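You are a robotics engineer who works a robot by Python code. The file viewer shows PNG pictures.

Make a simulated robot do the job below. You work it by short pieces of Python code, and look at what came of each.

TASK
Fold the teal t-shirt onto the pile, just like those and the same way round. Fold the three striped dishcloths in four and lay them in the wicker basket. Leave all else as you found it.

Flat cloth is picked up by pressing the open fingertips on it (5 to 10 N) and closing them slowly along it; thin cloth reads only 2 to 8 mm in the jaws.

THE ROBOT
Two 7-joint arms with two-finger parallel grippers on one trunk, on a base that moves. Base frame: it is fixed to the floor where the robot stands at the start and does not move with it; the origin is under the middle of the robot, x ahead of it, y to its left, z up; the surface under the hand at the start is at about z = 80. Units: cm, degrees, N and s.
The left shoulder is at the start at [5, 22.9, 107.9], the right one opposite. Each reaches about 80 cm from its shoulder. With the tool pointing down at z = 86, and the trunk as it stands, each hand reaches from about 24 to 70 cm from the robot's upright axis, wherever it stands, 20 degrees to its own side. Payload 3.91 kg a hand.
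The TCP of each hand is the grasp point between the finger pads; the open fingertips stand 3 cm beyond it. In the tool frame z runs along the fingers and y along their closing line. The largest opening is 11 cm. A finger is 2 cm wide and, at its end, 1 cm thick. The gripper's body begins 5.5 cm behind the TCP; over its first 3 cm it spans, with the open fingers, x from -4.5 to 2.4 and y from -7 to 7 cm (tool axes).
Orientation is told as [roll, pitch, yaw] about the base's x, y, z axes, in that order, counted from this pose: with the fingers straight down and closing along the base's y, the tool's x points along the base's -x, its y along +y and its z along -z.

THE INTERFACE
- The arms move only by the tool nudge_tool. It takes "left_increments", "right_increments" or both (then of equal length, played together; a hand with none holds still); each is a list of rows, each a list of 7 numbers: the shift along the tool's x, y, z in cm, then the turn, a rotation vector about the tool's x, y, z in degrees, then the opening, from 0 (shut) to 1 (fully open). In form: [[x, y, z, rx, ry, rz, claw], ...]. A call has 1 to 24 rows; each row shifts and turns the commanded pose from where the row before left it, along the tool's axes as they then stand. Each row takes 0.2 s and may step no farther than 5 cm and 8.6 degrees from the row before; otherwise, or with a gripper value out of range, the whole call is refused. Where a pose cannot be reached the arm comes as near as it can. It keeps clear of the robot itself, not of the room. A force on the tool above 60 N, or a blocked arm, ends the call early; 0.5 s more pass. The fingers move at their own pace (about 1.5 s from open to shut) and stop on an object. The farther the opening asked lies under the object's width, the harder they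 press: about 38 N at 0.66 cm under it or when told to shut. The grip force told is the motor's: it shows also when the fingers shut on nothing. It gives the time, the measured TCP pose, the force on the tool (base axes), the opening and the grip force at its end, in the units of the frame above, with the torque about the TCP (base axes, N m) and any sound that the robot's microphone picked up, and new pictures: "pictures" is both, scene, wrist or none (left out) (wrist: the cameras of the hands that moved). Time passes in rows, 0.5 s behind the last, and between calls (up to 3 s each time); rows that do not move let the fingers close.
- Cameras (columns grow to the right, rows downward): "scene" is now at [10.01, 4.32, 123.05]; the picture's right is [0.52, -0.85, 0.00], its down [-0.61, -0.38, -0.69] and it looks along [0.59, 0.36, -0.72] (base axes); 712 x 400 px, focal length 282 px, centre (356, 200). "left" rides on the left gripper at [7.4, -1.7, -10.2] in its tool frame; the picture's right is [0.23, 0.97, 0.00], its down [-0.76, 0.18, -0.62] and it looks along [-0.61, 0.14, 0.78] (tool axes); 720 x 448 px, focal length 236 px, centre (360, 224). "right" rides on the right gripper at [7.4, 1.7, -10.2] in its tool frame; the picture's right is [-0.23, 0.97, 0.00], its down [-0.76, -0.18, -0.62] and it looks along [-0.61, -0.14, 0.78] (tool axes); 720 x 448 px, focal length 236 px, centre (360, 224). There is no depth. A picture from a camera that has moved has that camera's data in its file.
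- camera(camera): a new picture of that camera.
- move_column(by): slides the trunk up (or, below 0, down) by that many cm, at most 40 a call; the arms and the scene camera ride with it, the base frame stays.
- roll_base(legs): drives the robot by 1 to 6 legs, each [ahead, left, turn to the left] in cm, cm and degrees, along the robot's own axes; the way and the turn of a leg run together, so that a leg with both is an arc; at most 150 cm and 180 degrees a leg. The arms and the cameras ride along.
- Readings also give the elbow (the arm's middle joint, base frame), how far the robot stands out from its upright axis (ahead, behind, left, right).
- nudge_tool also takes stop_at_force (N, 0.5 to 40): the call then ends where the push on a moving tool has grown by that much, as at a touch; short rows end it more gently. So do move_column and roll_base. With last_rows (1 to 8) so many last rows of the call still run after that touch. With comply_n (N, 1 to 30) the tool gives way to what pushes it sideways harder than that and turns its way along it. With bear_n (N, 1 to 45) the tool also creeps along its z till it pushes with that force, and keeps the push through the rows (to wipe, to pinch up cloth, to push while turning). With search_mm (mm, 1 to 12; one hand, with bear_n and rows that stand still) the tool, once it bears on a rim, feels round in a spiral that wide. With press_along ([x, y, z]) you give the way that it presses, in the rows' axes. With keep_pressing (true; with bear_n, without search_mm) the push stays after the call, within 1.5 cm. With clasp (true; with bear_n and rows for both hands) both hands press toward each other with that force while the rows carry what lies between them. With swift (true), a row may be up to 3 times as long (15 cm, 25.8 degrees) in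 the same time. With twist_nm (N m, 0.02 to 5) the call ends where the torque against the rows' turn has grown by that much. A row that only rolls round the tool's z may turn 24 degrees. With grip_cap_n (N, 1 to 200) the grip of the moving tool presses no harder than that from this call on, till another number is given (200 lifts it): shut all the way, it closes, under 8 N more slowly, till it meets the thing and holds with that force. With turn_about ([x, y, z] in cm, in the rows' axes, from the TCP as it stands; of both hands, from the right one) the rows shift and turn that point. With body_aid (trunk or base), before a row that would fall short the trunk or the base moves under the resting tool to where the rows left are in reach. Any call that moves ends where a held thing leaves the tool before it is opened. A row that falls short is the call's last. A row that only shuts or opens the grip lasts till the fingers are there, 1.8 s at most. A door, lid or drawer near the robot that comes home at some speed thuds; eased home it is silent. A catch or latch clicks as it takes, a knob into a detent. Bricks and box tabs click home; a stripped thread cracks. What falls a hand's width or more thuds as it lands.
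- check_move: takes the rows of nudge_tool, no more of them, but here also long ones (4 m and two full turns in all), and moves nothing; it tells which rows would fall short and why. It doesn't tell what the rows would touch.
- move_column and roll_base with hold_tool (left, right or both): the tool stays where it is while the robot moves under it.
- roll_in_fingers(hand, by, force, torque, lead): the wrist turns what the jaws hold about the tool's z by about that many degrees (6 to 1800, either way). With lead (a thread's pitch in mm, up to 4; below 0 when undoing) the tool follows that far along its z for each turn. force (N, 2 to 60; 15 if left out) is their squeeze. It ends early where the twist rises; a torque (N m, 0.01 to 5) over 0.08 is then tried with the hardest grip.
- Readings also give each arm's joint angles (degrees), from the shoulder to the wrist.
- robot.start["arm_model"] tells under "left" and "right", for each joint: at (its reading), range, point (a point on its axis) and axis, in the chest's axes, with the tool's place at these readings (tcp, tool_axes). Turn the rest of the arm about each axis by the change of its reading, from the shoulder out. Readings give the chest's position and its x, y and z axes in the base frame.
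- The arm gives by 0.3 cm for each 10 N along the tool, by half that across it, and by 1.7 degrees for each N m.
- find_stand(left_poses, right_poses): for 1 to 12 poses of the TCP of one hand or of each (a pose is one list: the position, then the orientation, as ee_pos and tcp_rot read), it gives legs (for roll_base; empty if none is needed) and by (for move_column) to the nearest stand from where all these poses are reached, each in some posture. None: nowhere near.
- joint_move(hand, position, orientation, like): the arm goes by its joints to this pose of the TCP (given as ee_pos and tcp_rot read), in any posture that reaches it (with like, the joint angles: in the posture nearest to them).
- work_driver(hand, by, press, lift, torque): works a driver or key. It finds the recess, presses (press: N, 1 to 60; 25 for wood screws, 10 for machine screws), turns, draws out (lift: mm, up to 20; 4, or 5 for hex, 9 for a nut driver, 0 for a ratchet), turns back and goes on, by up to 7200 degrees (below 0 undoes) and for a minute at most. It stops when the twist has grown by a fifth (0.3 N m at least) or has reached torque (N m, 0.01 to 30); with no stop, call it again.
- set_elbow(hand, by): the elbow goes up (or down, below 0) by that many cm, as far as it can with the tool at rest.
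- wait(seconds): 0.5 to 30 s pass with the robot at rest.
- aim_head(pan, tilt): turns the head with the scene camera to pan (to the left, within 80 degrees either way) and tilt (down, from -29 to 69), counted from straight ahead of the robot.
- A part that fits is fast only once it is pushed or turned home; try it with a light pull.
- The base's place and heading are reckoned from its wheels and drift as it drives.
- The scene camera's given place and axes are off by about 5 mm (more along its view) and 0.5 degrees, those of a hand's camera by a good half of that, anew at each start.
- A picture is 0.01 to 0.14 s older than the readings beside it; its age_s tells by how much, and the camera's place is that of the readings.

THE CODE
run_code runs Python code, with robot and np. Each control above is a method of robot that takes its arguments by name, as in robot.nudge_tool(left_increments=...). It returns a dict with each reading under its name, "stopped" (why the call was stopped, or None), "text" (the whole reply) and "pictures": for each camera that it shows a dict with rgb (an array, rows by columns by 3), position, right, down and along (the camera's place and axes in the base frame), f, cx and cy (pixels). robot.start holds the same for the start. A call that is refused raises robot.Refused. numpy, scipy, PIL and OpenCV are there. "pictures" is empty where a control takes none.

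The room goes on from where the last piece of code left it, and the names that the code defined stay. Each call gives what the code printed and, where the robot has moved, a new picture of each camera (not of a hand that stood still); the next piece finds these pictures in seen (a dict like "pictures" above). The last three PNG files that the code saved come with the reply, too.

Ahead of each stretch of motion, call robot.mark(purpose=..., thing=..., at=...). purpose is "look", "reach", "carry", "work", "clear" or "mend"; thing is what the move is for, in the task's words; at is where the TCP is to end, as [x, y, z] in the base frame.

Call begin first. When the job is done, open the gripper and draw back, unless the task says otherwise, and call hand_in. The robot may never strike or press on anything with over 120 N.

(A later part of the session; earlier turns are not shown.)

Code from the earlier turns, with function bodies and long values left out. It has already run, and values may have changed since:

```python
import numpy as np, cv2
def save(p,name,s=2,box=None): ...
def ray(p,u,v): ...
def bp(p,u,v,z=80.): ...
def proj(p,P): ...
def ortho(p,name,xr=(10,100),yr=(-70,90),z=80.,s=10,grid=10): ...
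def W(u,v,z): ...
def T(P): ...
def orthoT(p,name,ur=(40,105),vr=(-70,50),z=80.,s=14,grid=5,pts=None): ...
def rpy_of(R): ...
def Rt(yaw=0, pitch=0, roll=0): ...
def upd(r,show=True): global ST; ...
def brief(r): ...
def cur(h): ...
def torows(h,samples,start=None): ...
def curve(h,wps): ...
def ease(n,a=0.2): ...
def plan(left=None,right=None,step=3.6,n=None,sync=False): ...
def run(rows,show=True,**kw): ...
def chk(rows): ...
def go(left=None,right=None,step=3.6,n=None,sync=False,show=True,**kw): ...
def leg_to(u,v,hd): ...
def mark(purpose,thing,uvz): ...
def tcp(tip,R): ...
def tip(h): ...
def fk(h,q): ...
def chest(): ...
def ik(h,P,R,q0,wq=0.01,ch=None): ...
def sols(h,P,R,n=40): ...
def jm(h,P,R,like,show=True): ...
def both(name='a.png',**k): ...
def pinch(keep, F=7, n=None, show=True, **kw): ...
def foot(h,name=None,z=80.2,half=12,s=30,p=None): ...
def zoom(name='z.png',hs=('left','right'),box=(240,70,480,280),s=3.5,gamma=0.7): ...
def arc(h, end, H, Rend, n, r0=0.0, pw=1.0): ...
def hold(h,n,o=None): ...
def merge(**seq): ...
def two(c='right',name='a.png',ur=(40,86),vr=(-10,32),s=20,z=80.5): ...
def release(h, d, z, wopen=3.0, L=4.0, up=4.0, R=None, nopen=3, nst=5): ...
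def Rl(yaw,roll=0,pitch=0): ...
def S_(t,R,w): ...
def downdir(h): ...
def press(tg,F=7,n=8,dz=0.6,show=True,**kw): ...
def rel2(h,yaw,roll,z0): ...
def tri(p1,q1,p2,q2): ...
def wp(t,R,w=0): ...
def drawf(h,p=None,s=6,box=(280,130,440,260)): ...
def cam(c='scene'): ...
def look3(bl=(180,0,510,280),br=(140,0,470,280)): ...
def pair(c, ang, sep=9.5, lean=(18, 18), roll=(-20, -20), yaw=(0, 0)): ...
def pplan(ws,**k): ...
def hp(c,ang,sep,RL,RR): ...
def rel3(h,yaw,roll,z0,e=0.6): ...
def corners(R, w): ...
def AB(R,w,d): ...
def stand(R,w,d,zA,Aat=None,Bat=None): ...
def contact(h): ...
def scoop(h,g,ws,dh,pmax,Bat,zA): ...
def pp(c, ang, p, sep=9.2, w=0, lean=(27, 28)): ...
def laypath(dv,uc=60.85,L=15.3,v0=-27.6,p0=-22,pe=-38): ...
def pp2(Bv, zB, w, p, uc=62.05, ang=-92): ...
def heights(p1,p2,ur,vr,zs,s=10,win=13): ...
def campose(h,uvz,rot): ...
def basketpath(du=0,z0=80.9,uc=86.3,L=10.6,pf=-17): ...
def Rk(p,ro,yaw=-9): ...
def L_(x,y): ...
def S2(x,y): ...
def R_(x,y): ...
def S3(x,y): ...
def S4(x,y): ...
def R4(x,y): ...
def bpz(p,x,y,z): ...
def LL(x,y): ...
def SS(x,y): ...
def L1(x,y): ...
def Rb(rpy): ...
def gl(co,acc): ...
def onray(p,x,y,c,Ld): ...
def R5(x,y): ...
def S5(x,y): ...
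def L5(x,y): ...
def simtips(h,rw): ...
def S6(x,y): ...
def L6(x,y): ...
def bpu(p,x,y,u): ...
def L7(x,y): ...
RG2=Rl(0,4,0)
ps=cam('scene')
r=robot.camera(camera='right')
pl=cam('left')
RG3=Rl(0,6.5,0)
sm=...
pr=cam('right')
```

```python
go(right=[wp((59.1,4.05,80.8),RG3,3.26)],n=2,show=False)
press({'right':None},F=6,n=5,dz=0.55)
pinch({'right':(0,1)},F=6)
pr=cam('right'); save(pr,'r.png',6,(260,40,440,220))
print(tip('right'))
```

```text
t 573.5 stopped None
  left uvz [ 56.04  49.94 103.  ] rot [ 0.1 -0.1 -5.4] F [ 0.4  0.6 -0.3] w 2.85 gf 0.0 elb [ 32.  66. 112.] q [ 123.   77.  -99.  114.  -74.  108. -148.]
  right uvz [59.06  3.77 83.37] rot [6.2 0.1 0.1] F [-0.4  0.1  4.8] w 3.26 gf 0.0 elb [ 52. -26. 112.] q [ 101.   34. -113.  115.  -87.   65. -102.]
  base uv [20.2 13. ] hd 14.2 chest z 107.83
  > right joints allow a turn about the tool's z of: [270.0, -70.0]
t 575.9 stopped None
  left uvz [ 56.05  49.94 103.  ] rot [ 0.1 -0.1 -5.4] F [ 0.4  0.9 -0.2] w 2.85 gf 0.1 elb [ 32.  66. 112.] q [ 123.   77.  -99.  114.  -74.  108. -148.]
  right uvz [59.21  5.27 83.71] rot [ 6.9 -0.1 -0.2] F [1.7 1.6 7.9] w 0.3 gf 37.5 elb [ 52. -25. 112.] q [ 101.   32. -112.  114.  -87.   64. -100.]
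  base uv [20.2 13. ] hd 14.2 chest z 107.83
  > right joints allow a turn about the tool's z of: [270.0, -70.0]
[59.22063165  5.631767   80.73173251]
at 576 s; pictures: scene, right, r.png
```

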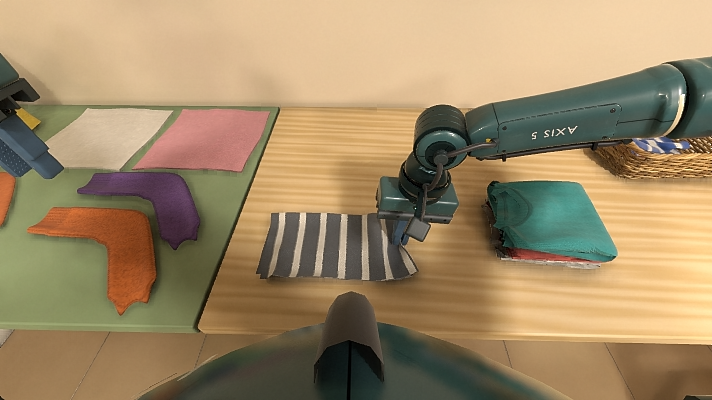

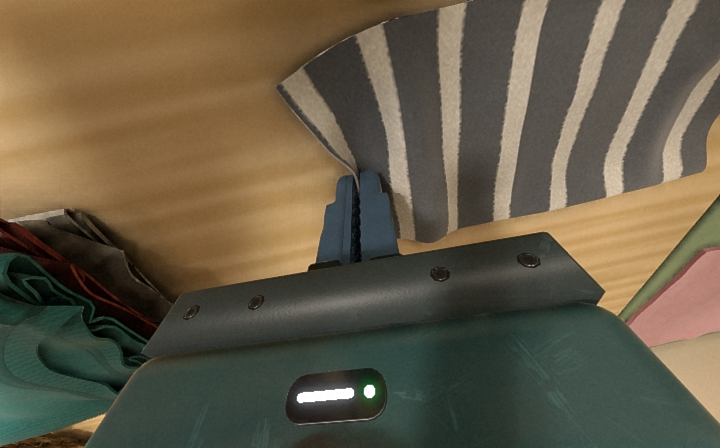

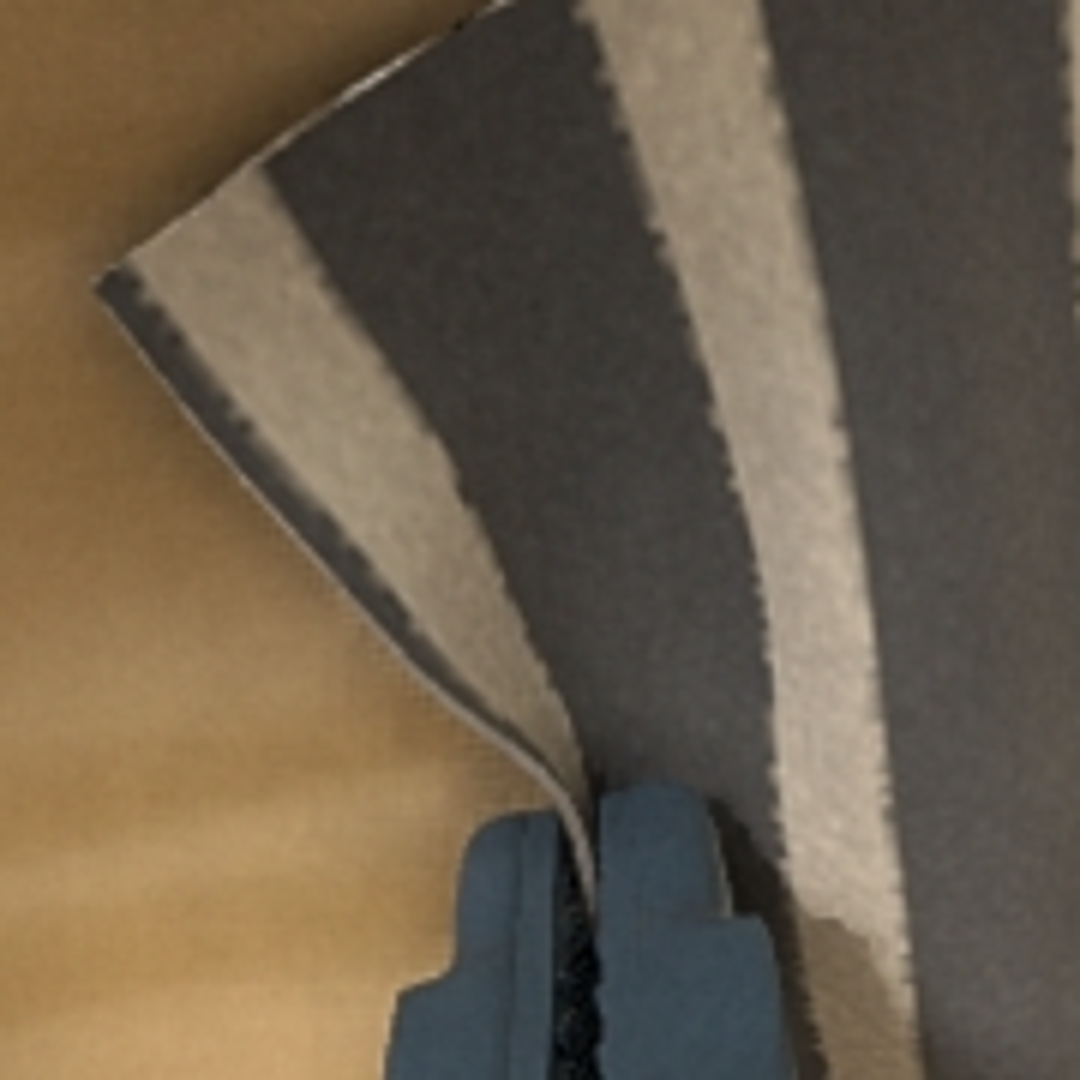

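```python
mark('work','grey striped dishcloth',(60.0,26.6,81.7))
t=tip('right')
def arcpts(v0,v1,H,n,u0,u1,z0,z1):
    out=[]
    for i in range(1,n+1):
        s=i/n; a=np.pi*s
        out.append((u0+(u1-u0)*(1-np.cos(a))/2,(v0+v1)/2-(v1-v0)/2*np.cos(a),z0+(z1-z0)*s+H*np.sin(a)))
    return out
AP=arcpts(t[1],26.7,9.8,14,t[0],60.1,t[2],81.7)
AR=[Rl(-3*(i+1)/14,6.5-10*(i+1)/14,0) for i in range(14)]
run({'right':torows('right',[S_(p_,R_,0) for p_,R_ in zip(AP[:3],AR[:3])])})
pr=cam('right'); save(pr,'r.png',4,(220,20,520,260))
ps=cam('scene'); save(ps,'s.png',8,(340,200,450,300))
```

```text
t 577.0 stopped None
  left uvz [ 56.08  49.93 103.02] rot [ 0.1  0.  -5.4] F [ 0.4  0.6 -0.5] w 2.85 gf 0.0 elb [ 32.  66. 112.] q [ 123.   77.  -99.  114.  -74.  108. -148.]
  right uvz [59.15  7.59 89.72] rot [ 3.7  0.5 -0.2] F [-0.2  0.1  0. ] w 0.22 gf 38.1 elb [ 53. -22. 115.] q [ 106.   27. -106.  111.  -78.   73.  -99.]
  base uv [20.2 13. ] hd 14.2 chest z 107.83
  > right joints allow a turn about the tool's z of: [300.0, -70.0]
at 577 s; pictures: scene, right, r.png, s.png
```

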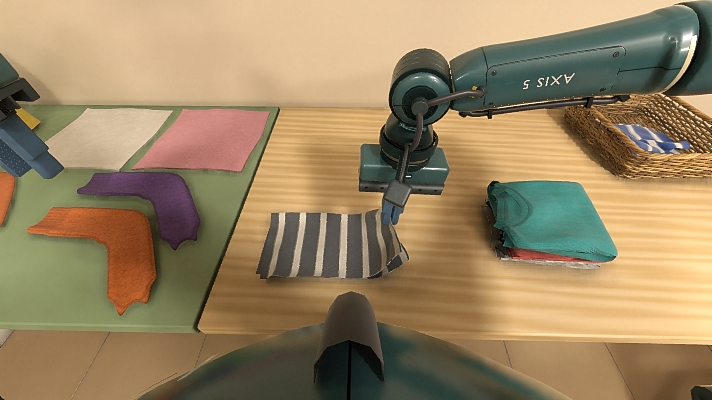

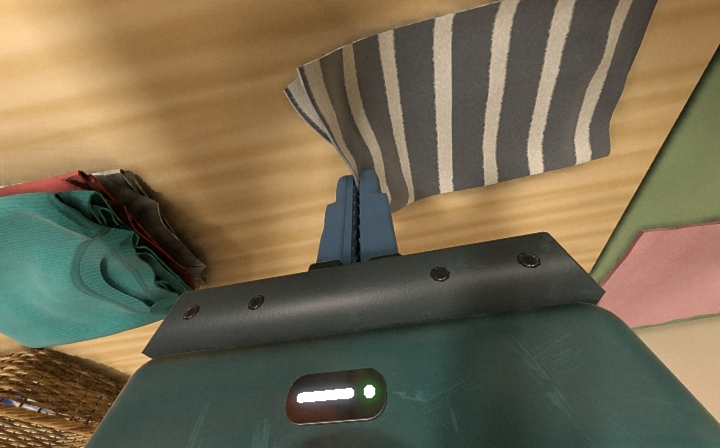

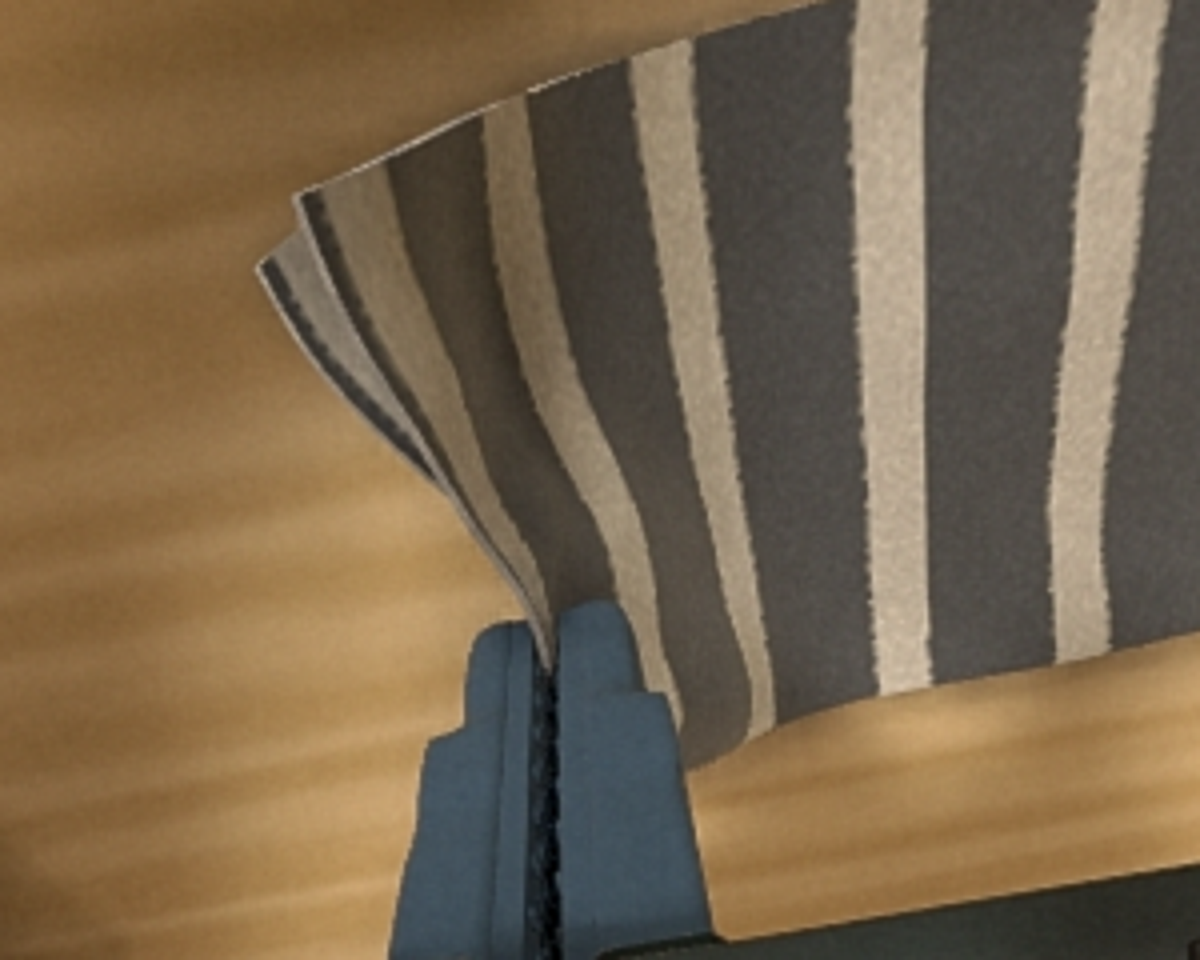

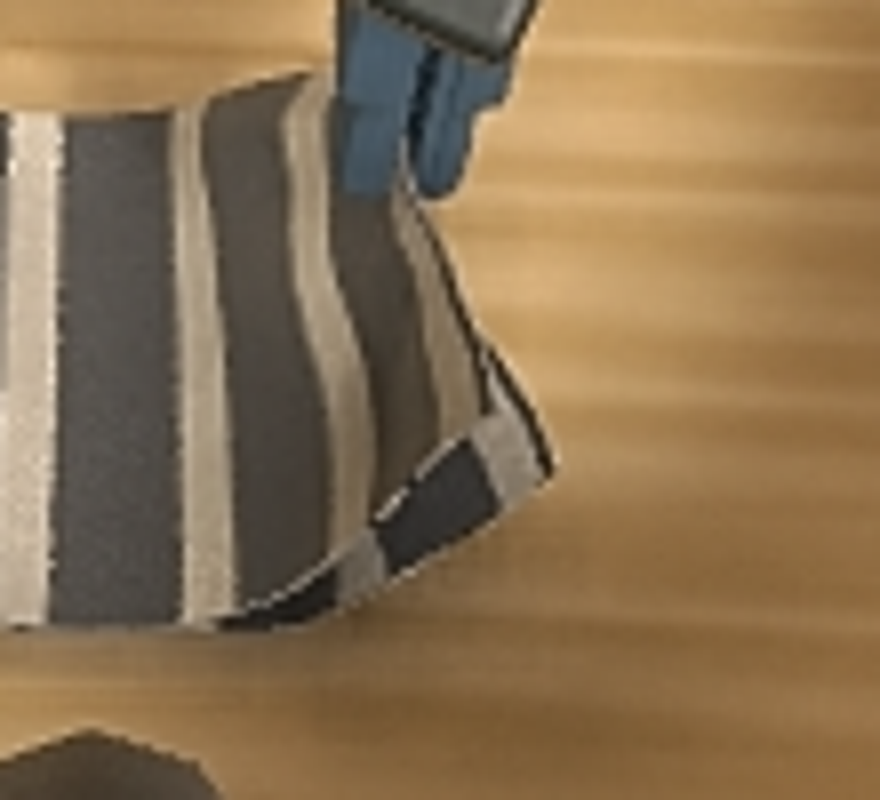

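```python
AP=arcpts(t[1],27.3,10.4,14,t[0],60.1,t[2],81.7)
run({'right':torows('right',[S_(p_,R_,0) for p_,R_ in zip(AP[3:8],AR[3:8])])})
pr=cam('right'); save(pr,'r.png',3,(200,0,560,260))
ps=cam('scene'); save(ps,'s.png',6,(250,150,420,300))
pl=cam('left'); save(pl,'l.png',4,(0,0,240,200))
```

```text
t 579.9 stopped None
  left uvz [ 56.08  49.92 103.02] rot [ 0.1  0.  -5.4] F [ 0.2  0.6 -0.2] w 2.85 gf 0.0 elb [ 32.  66. 112.] q [ 123.   77.  -99.  114.  -74.  108. -148.]
  right uvz [59.79 18.81 94.43] rot [ 1.3 -0.1 -1.7] F [-0.1  0.4  0.2] w 0.22 gf 37.9 elb [ 55. -11. 118.] q [ 109.    6. -101.   93.  -71.   79.  -94.]
  base uv [20.2 13. ] hd 14.2 chest z 107.82
  > right joints allow a turn about the tool's z of: [300.0, -80.0]
at 580 s; pictures: scene, right, r.png, s.png, l.png
```

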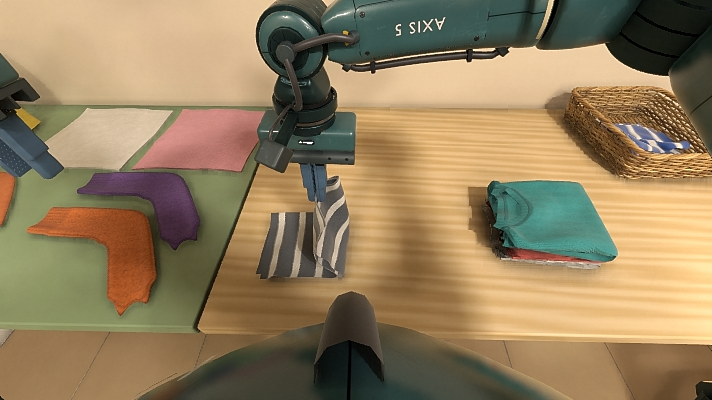

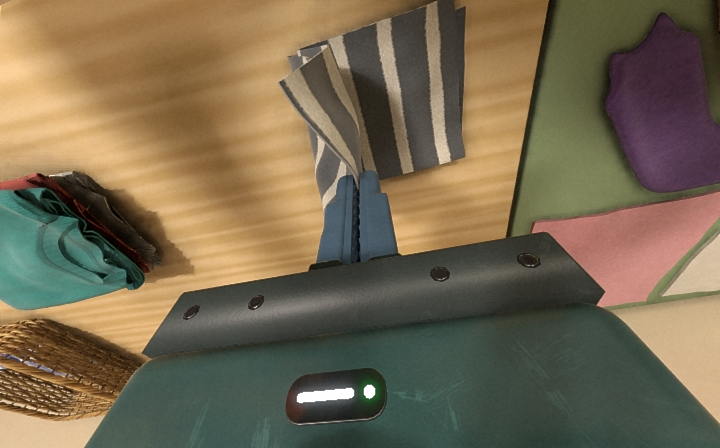

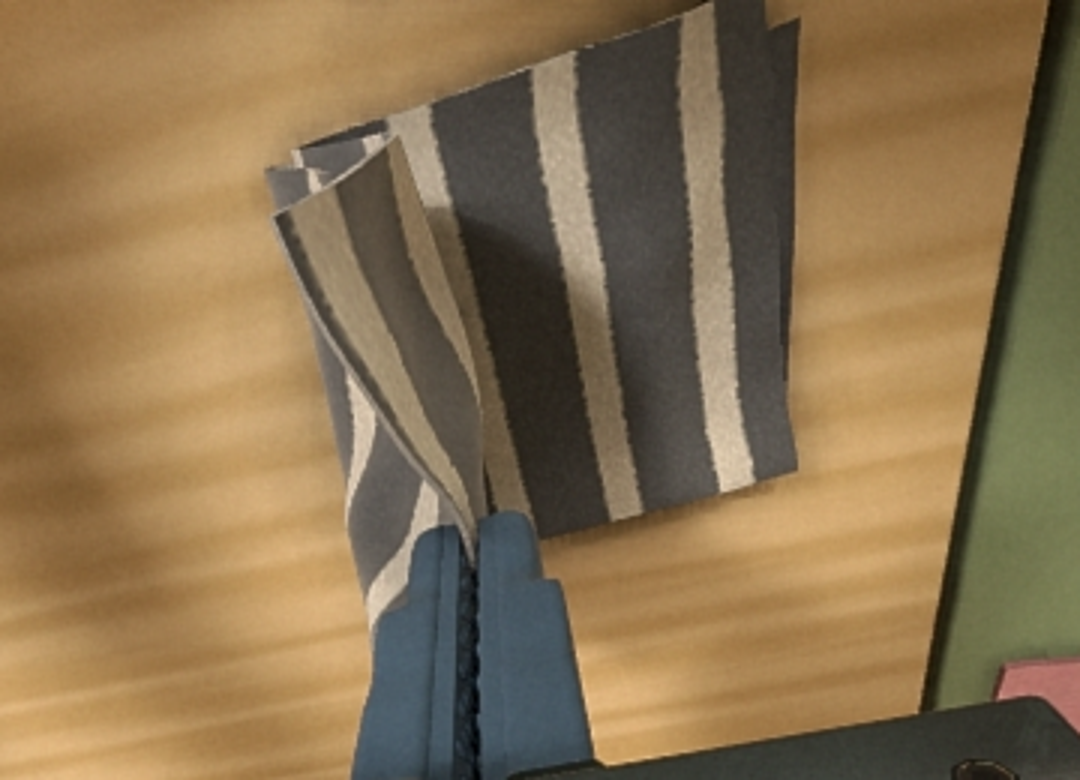

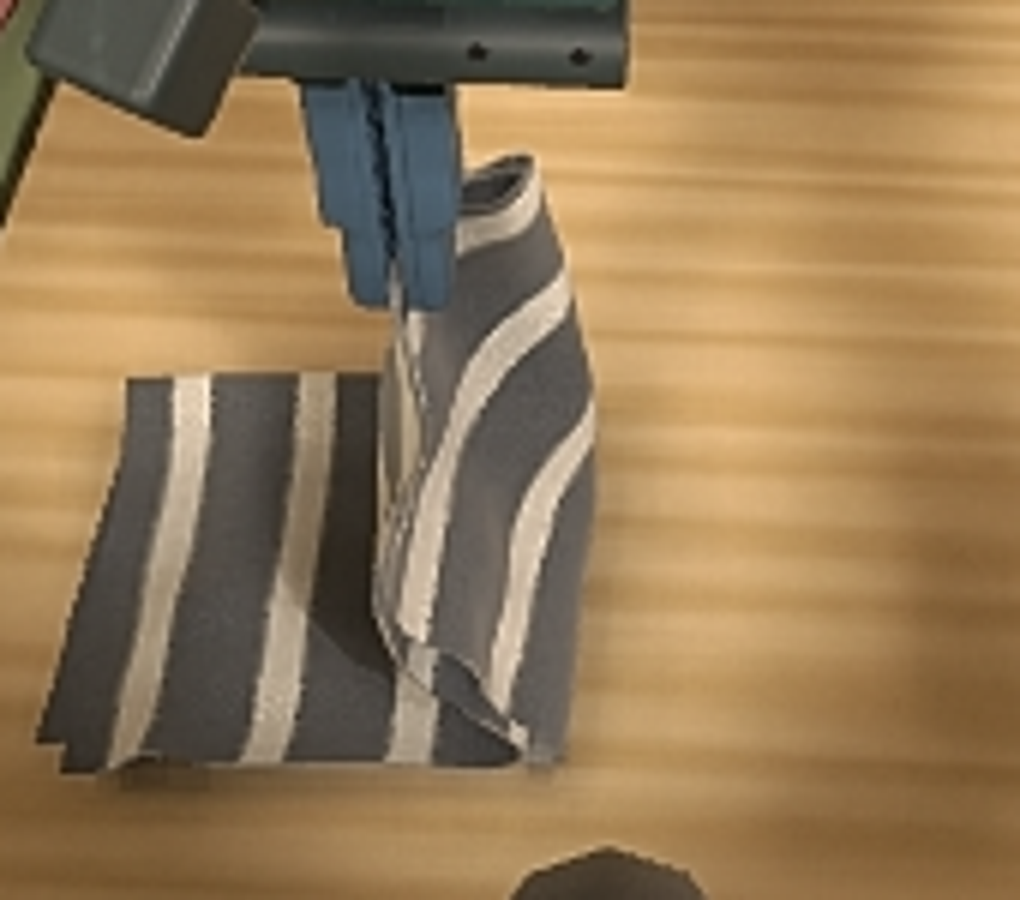

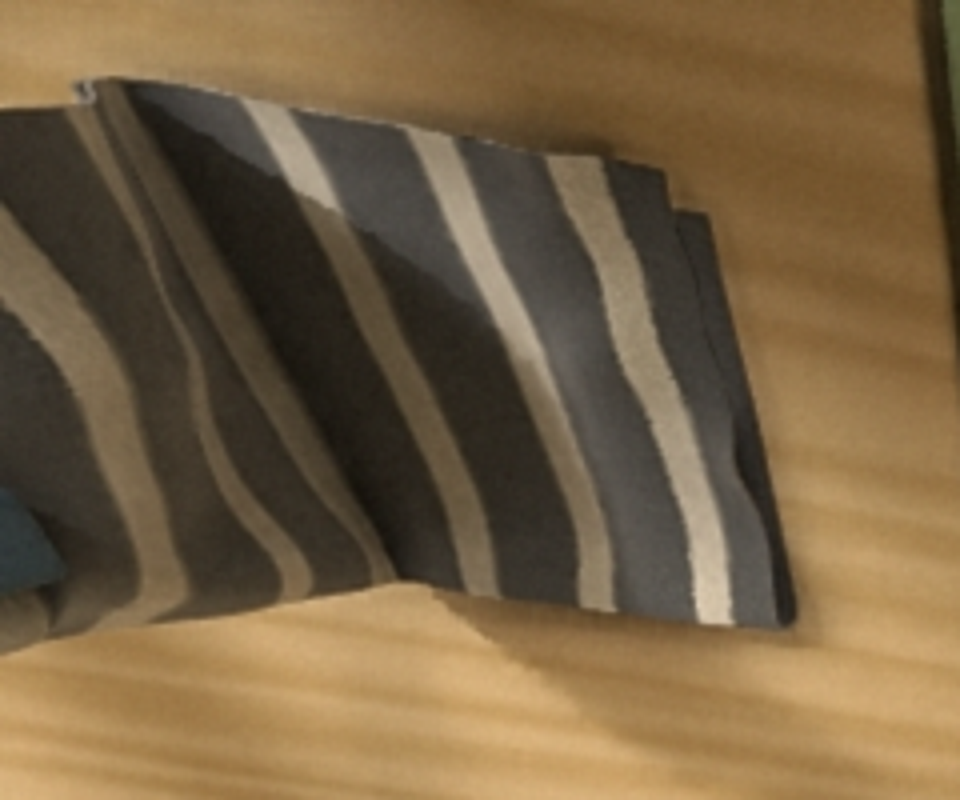

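```python
run({'right':torows('right',[S_(p_,R_,0) for p_,R_ in zip(AP[8:],AR[8:])])})
pr=cam('right'); save(pr,'r.png',3,(200,0,560,260))
ps=cam('scene'); save(ps,'s.png',6,(220,150,390,300))
pl=cam('left'); save(pl,'l.png',4,(0,0,240,200))
```

```text
t 585.0 stopped None
  left uvz [ 56.07  49.92 103.01] rot [ 0.1  0.  -5.4] F [ 0.2  0.6 -0.2] w 2.85 gf 0.1 elb [ 32.  66. 112.] q [ 123.   77.  -99.  114.  -74.  108. -148.]
  right uvz [60.16 27.51 84.65] rot [-3.6 -0.1 -3.2] F [-0.   0.8  1.2] w 0.22 gf 38.2 elb [ 54.   0. 112.] q [  99.  -15. -109.   70.  -75.   77.  -95.]
  base uv [20.2 13. ] hd 14.2 chest z 107.86
  > right joints allow a turn about the tool's z of: [270.0, -70.0]
at 585 s; pictures: scene, right, r.png, s.png, l.png
```

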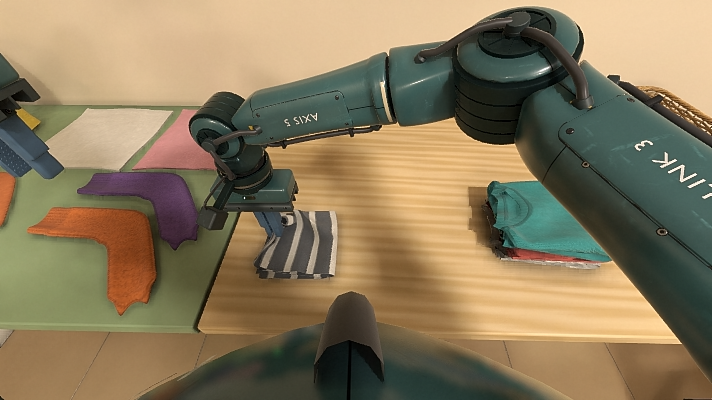

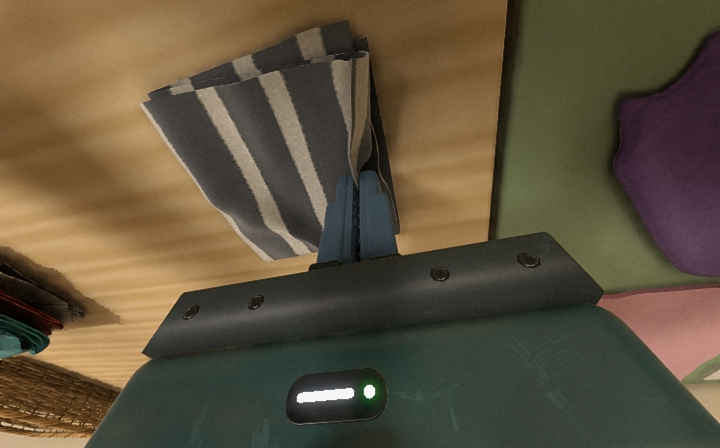

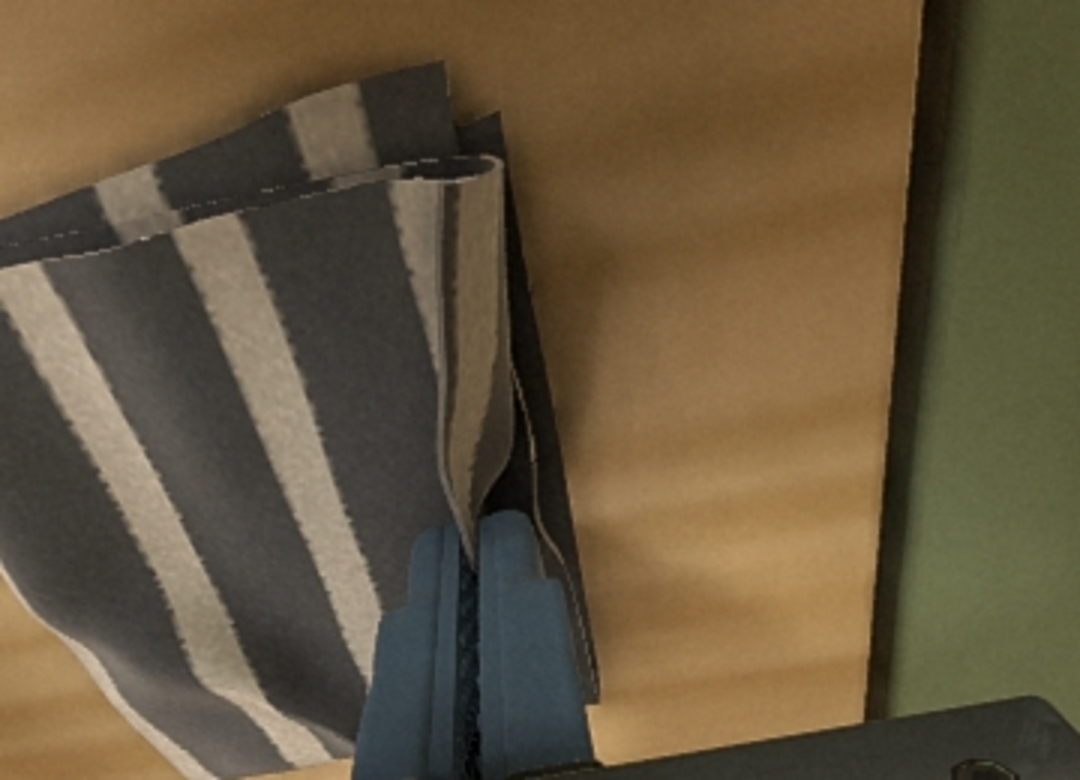

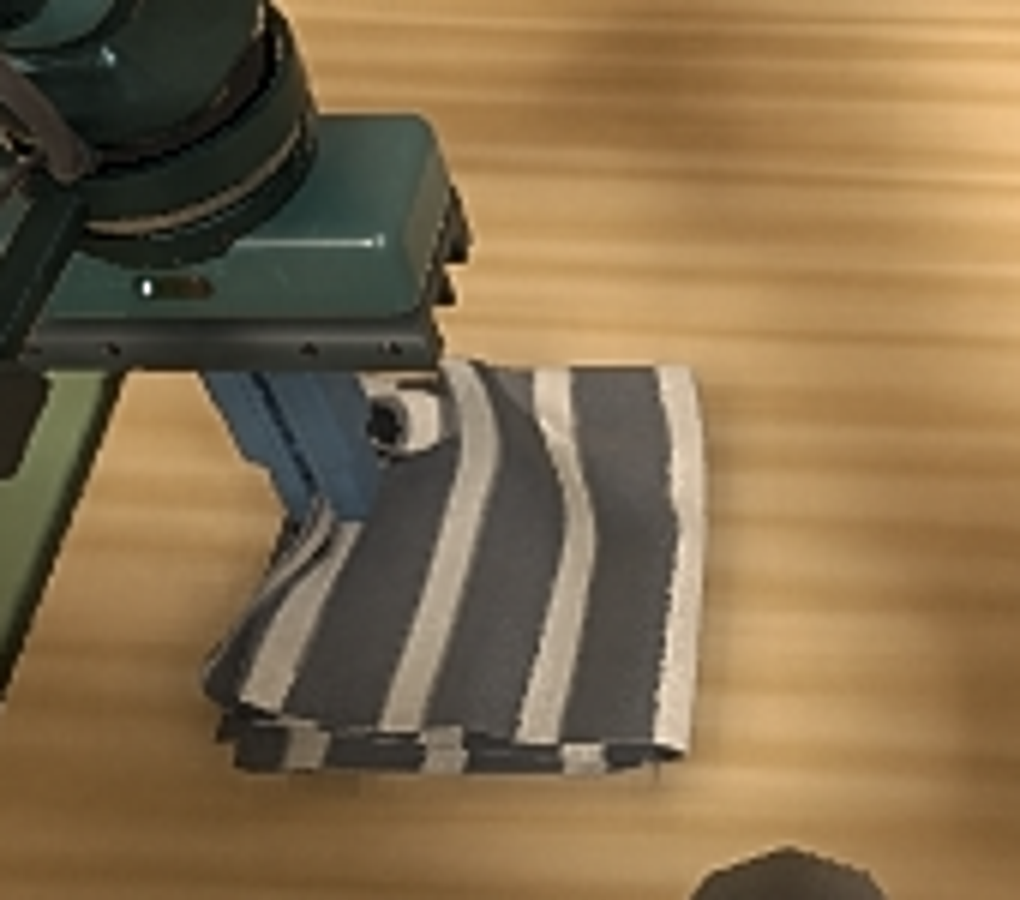

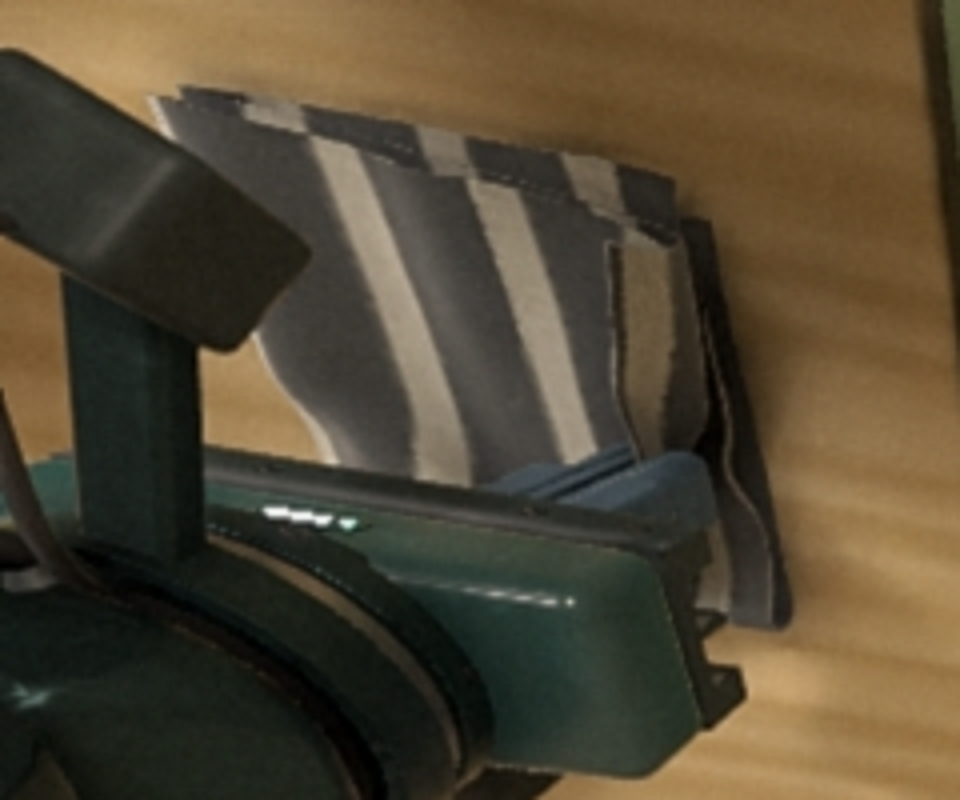

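```python
r=release('right',(0,1),81.75,wopen=2.6,L=2.0,up=4.5,nst=3)
c=chk({'right':r}); print(c['text'][:200])
mark('clear','grey striped dishcloth',(60.1,31.7,86))
run({'right':r})
pr=cam('right'); save(pr,'r.png',4,(120,20,420,260))
ps=cam('scene'); save(ps,'s.png',7,(230,185,370,300))
pl=cam('left'); save(pl,'l.png',4,(0,0,240,200))
```

```text
rows 9 | every row is in reach
every row is in reach
t 587.5 stopped None
  left uvz [ 56.07  49.93 103.  ] rot [ 0.1  0.  -5.4] F [ 0.1  0.6 -0.3] w 2.85 gf 0.1 elb [ 32.  66. 112.] q [ 123.   77.  -99.  114.  -74.  108. -148.]
  right uvz [60.21 31.82 89.34] rot [-3.5 -0.1 -3.2] F [0.1 0.5 0.4] w 2.59 gf 0.0 elb [ 53.   4. 113.] q [ 101.  -23. -104.   58.  -72.   84.  -98.]
  base uv [20.2 13. ] hd 14.2 chest z 107.86
  > right joints allow a turn about the tool's z of: [270.0, -70.0]
at 588 s; pictures: scene, right, r.png, s.png, l.png
```

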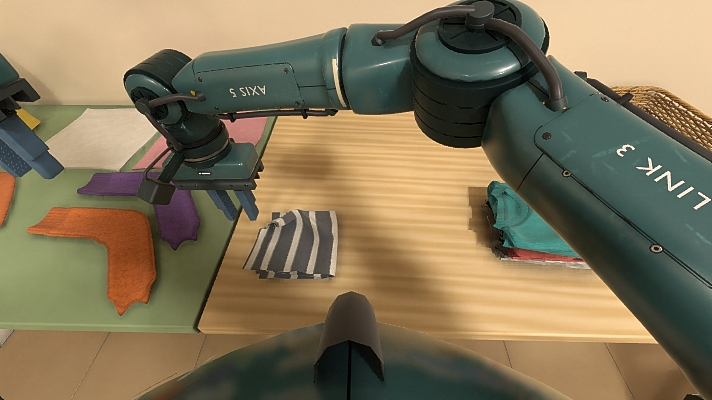

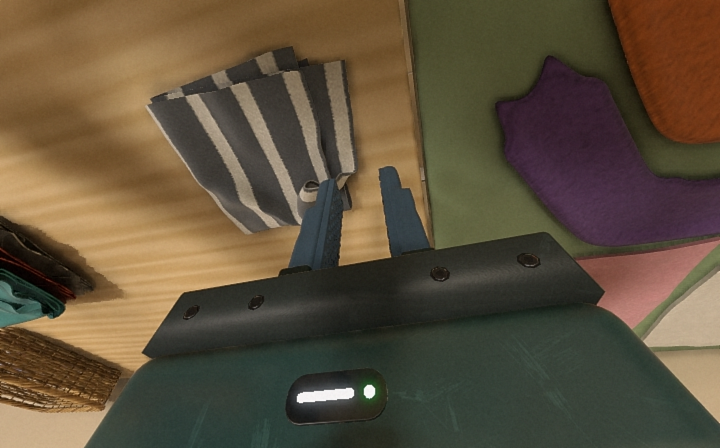

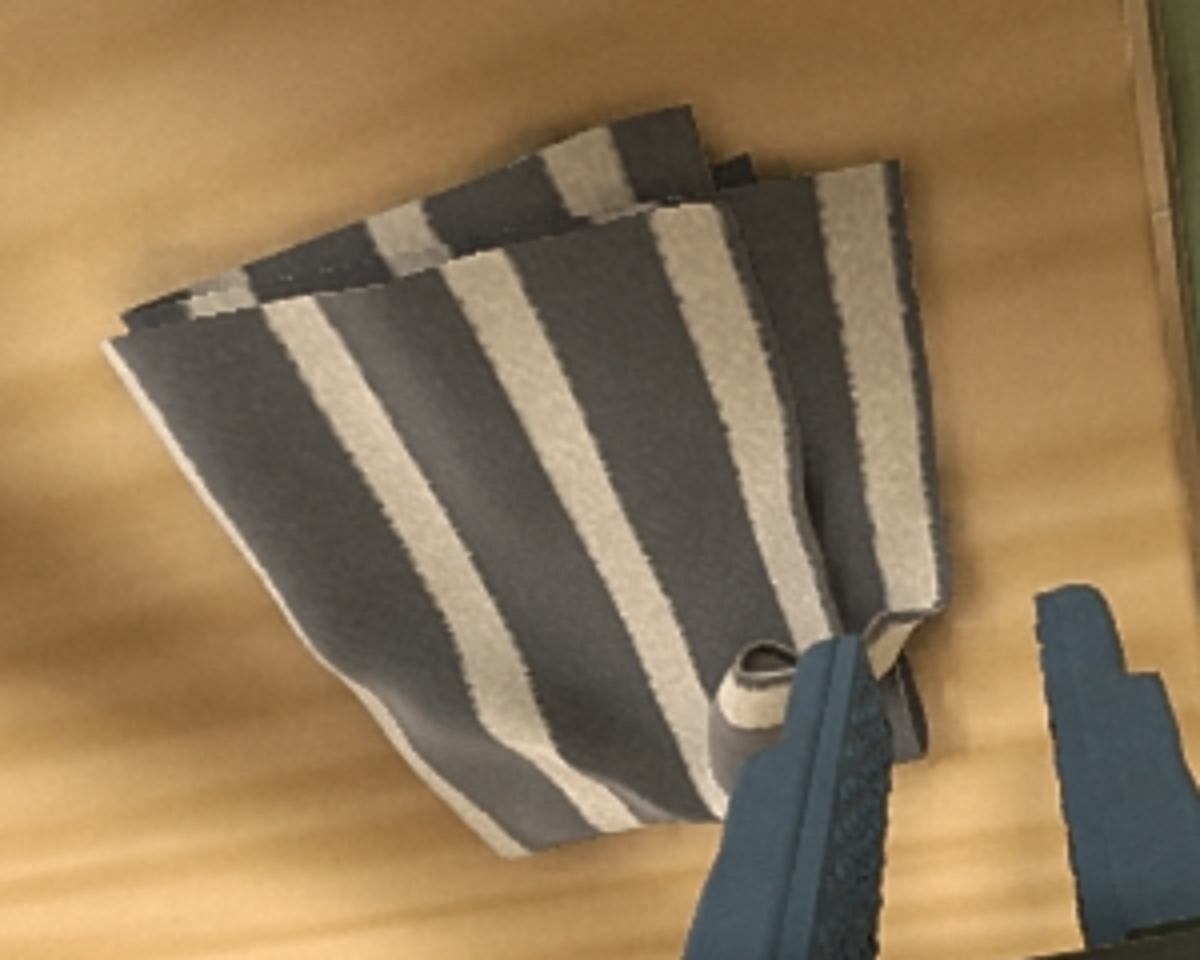

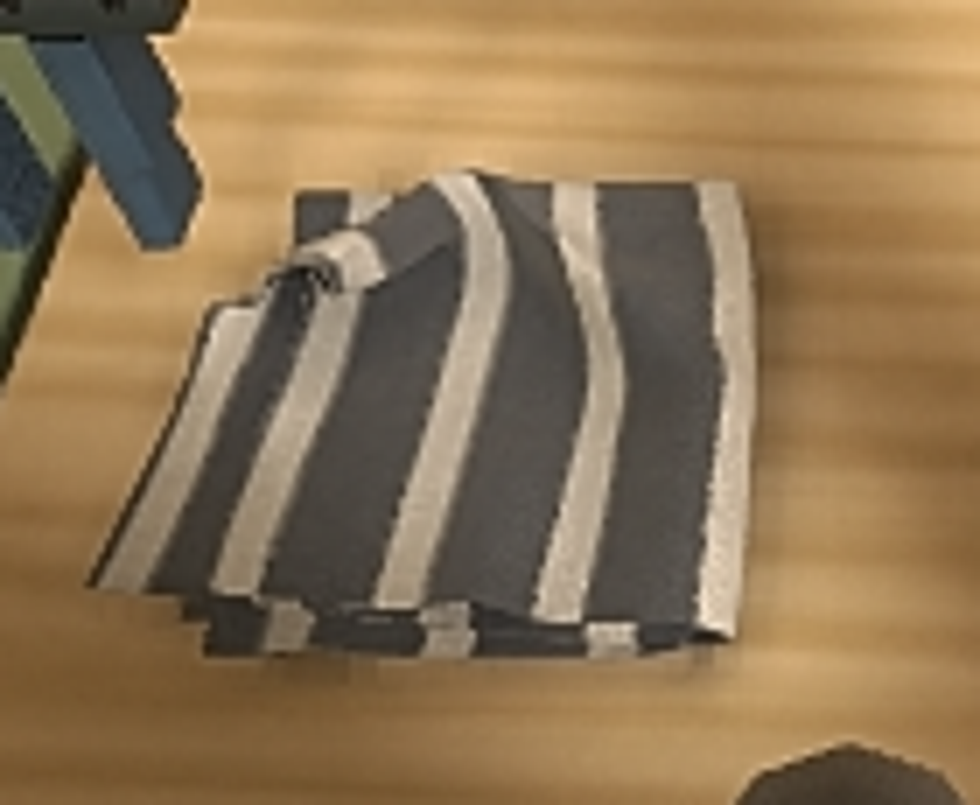

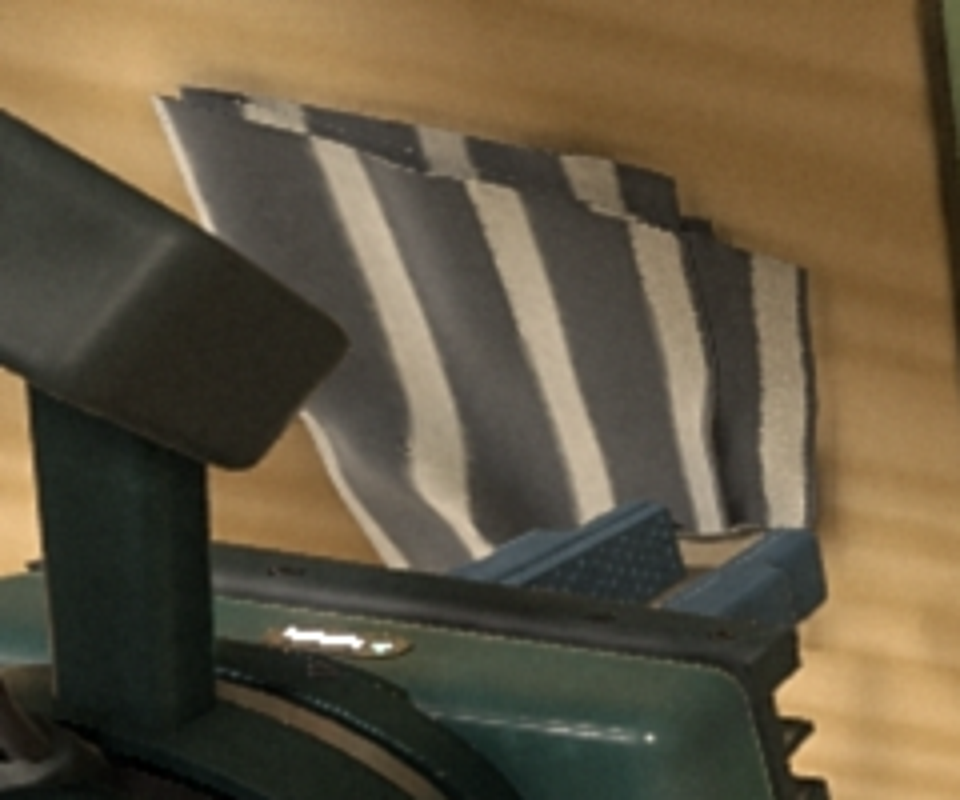

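```python
def S7(x,y): return (230+x/7,185+y/7)
def R7(x,y): return (120+x/4,20+y/4)
print('tube mouth',tri(ps,S7(308,275),pr,R7(765,660)))
print('tube stripe2',tri(ps,S7(465,180),pr,R7(720,812)))
print('L3 kink',tri(ps,S7(210,305),pr,R7(945,605)))
print('L3 near corner',tri(ps,S7(88,585),pr,R7(898,160)))
print('L4 near corner',tri(ps,S7(208,592),pr,R7(728,205)))
print('far left bottom',tri(ps,S7(297,192),pr,R7(928,752)))
print('far right',tri(ps,S7(735,185),pr,R7(525,855)))
save(pr,'r.png',12,(270,150,370,240))
save(ps,'s.png',16,(250,200,315,245))
orthoT(ps,'o.png',(48,70),(12,36),z=80.8,s=40,grid=2)
```

```text
tube mouth (array([60.5, 27.3, 83.7]), 0.07)
tube stripe2 (array([64.4, 24.1, 82.7]), 0.02)
L3 kink (array([61.3, 30.5, 81.4]), 0.02)
L3 near corner (array([53.8, 31.9, 80.4]), 0.06)
L4 near corner (array([53.6, 28.9, 80.6]), 0.01)
far left bottom (array([64.9, 29. , 81.4]), 0.22)
far right (array([65.6, 17.2, 81. ]), 0.0)
at 588 s; pictures: r.png, s.png, o.png
```

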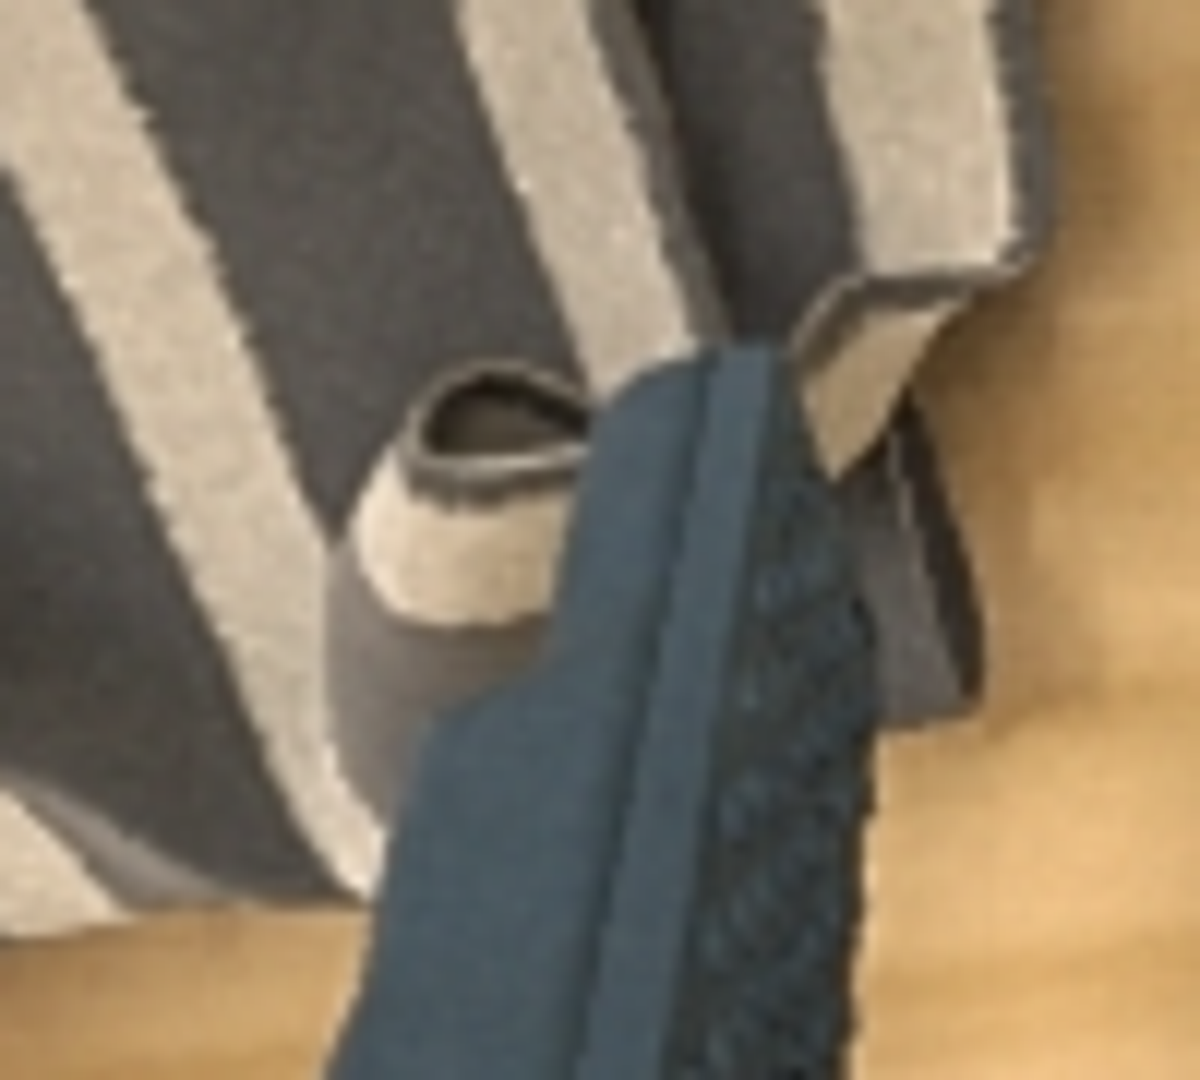

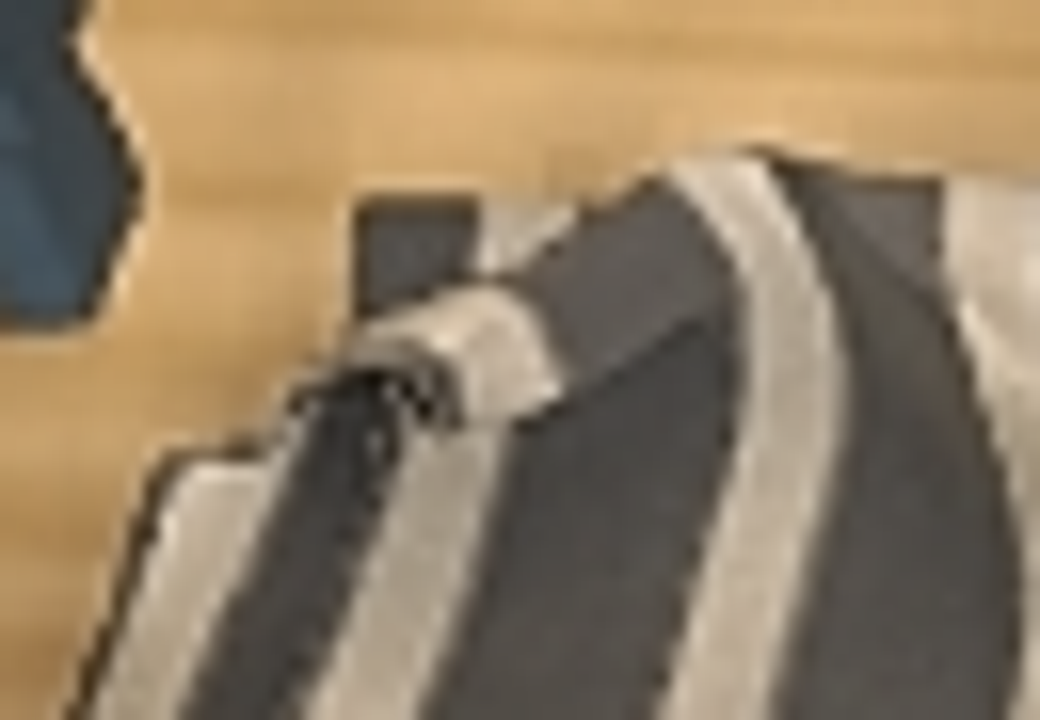

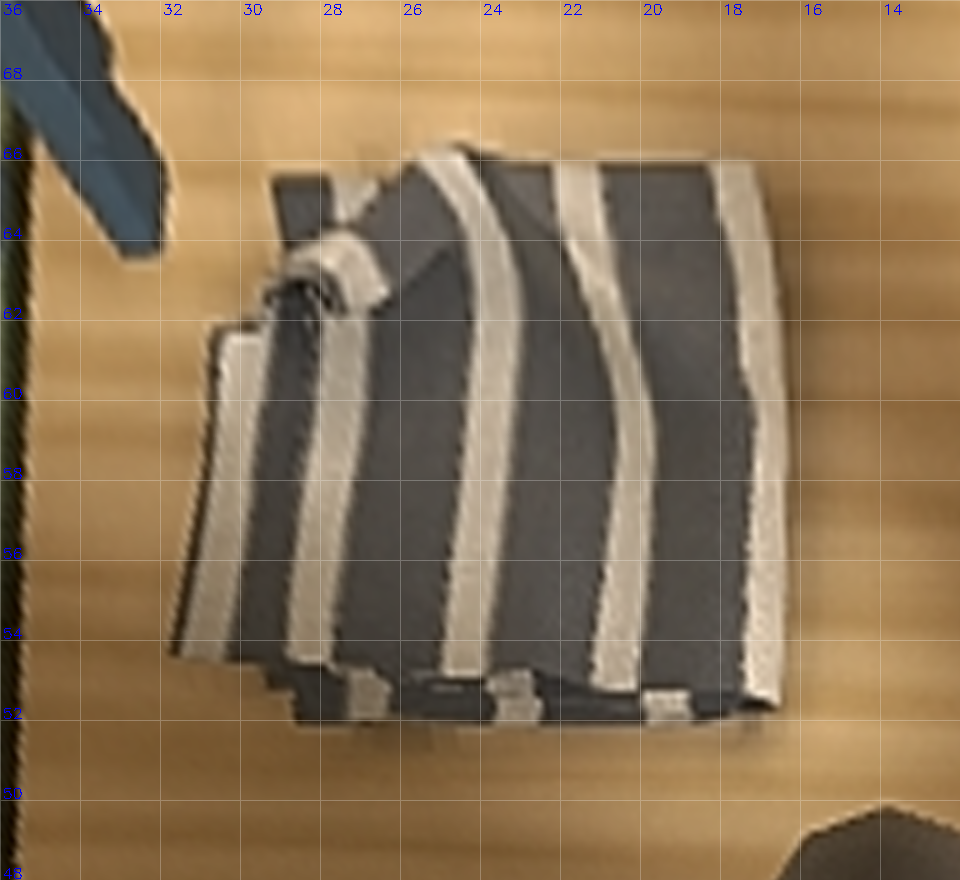

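```python
RP=Rt(-90,-9,0)
mark('mend','grey striped dishcloth',(57.2,27.2,80.9))
rows=plan(right=[wp((58,29.8,86.5),Rt(-45,-4,-1),1.4),wp((56.8,27.4,85.2),Rt(-84,-8,0),0.5),wp((57.2,27.2,81.3),RP,0.4)],n=15)
print([np.round(np.linalg.norm(np.array(rows[h])[:,3:6],axis=1).max(),1) for h in rows]); print(np.round(simtips('right',rows['right']),1))
c=chk(rows); print(c['text'][:300])
```

```text
[np.float64(6.8)]
[[60.1 31.6 86.4]
 [59.8 31.4 86.4]
 [59.4 31.1 86.4]
 [59.  30.9 86.5]
 [58.6 30.6 86.5]
 [58.3 30.2 86.5]
 [58.1 29.9 86.5]
 [57.8 29.5 86.5]
 [57.5 29.  86.4]
 [57.2 28.5 86.3]
 [57.  28.  86. ]
 [56.9 27.6 85.7]
 [56.8 27.4 85.2]
 [57.  27.3 82.9]
 [57.2 27.2 81.3]]
rows 15 | every row is in reach
every row is in reach
at 588 s; pictures: scene
```

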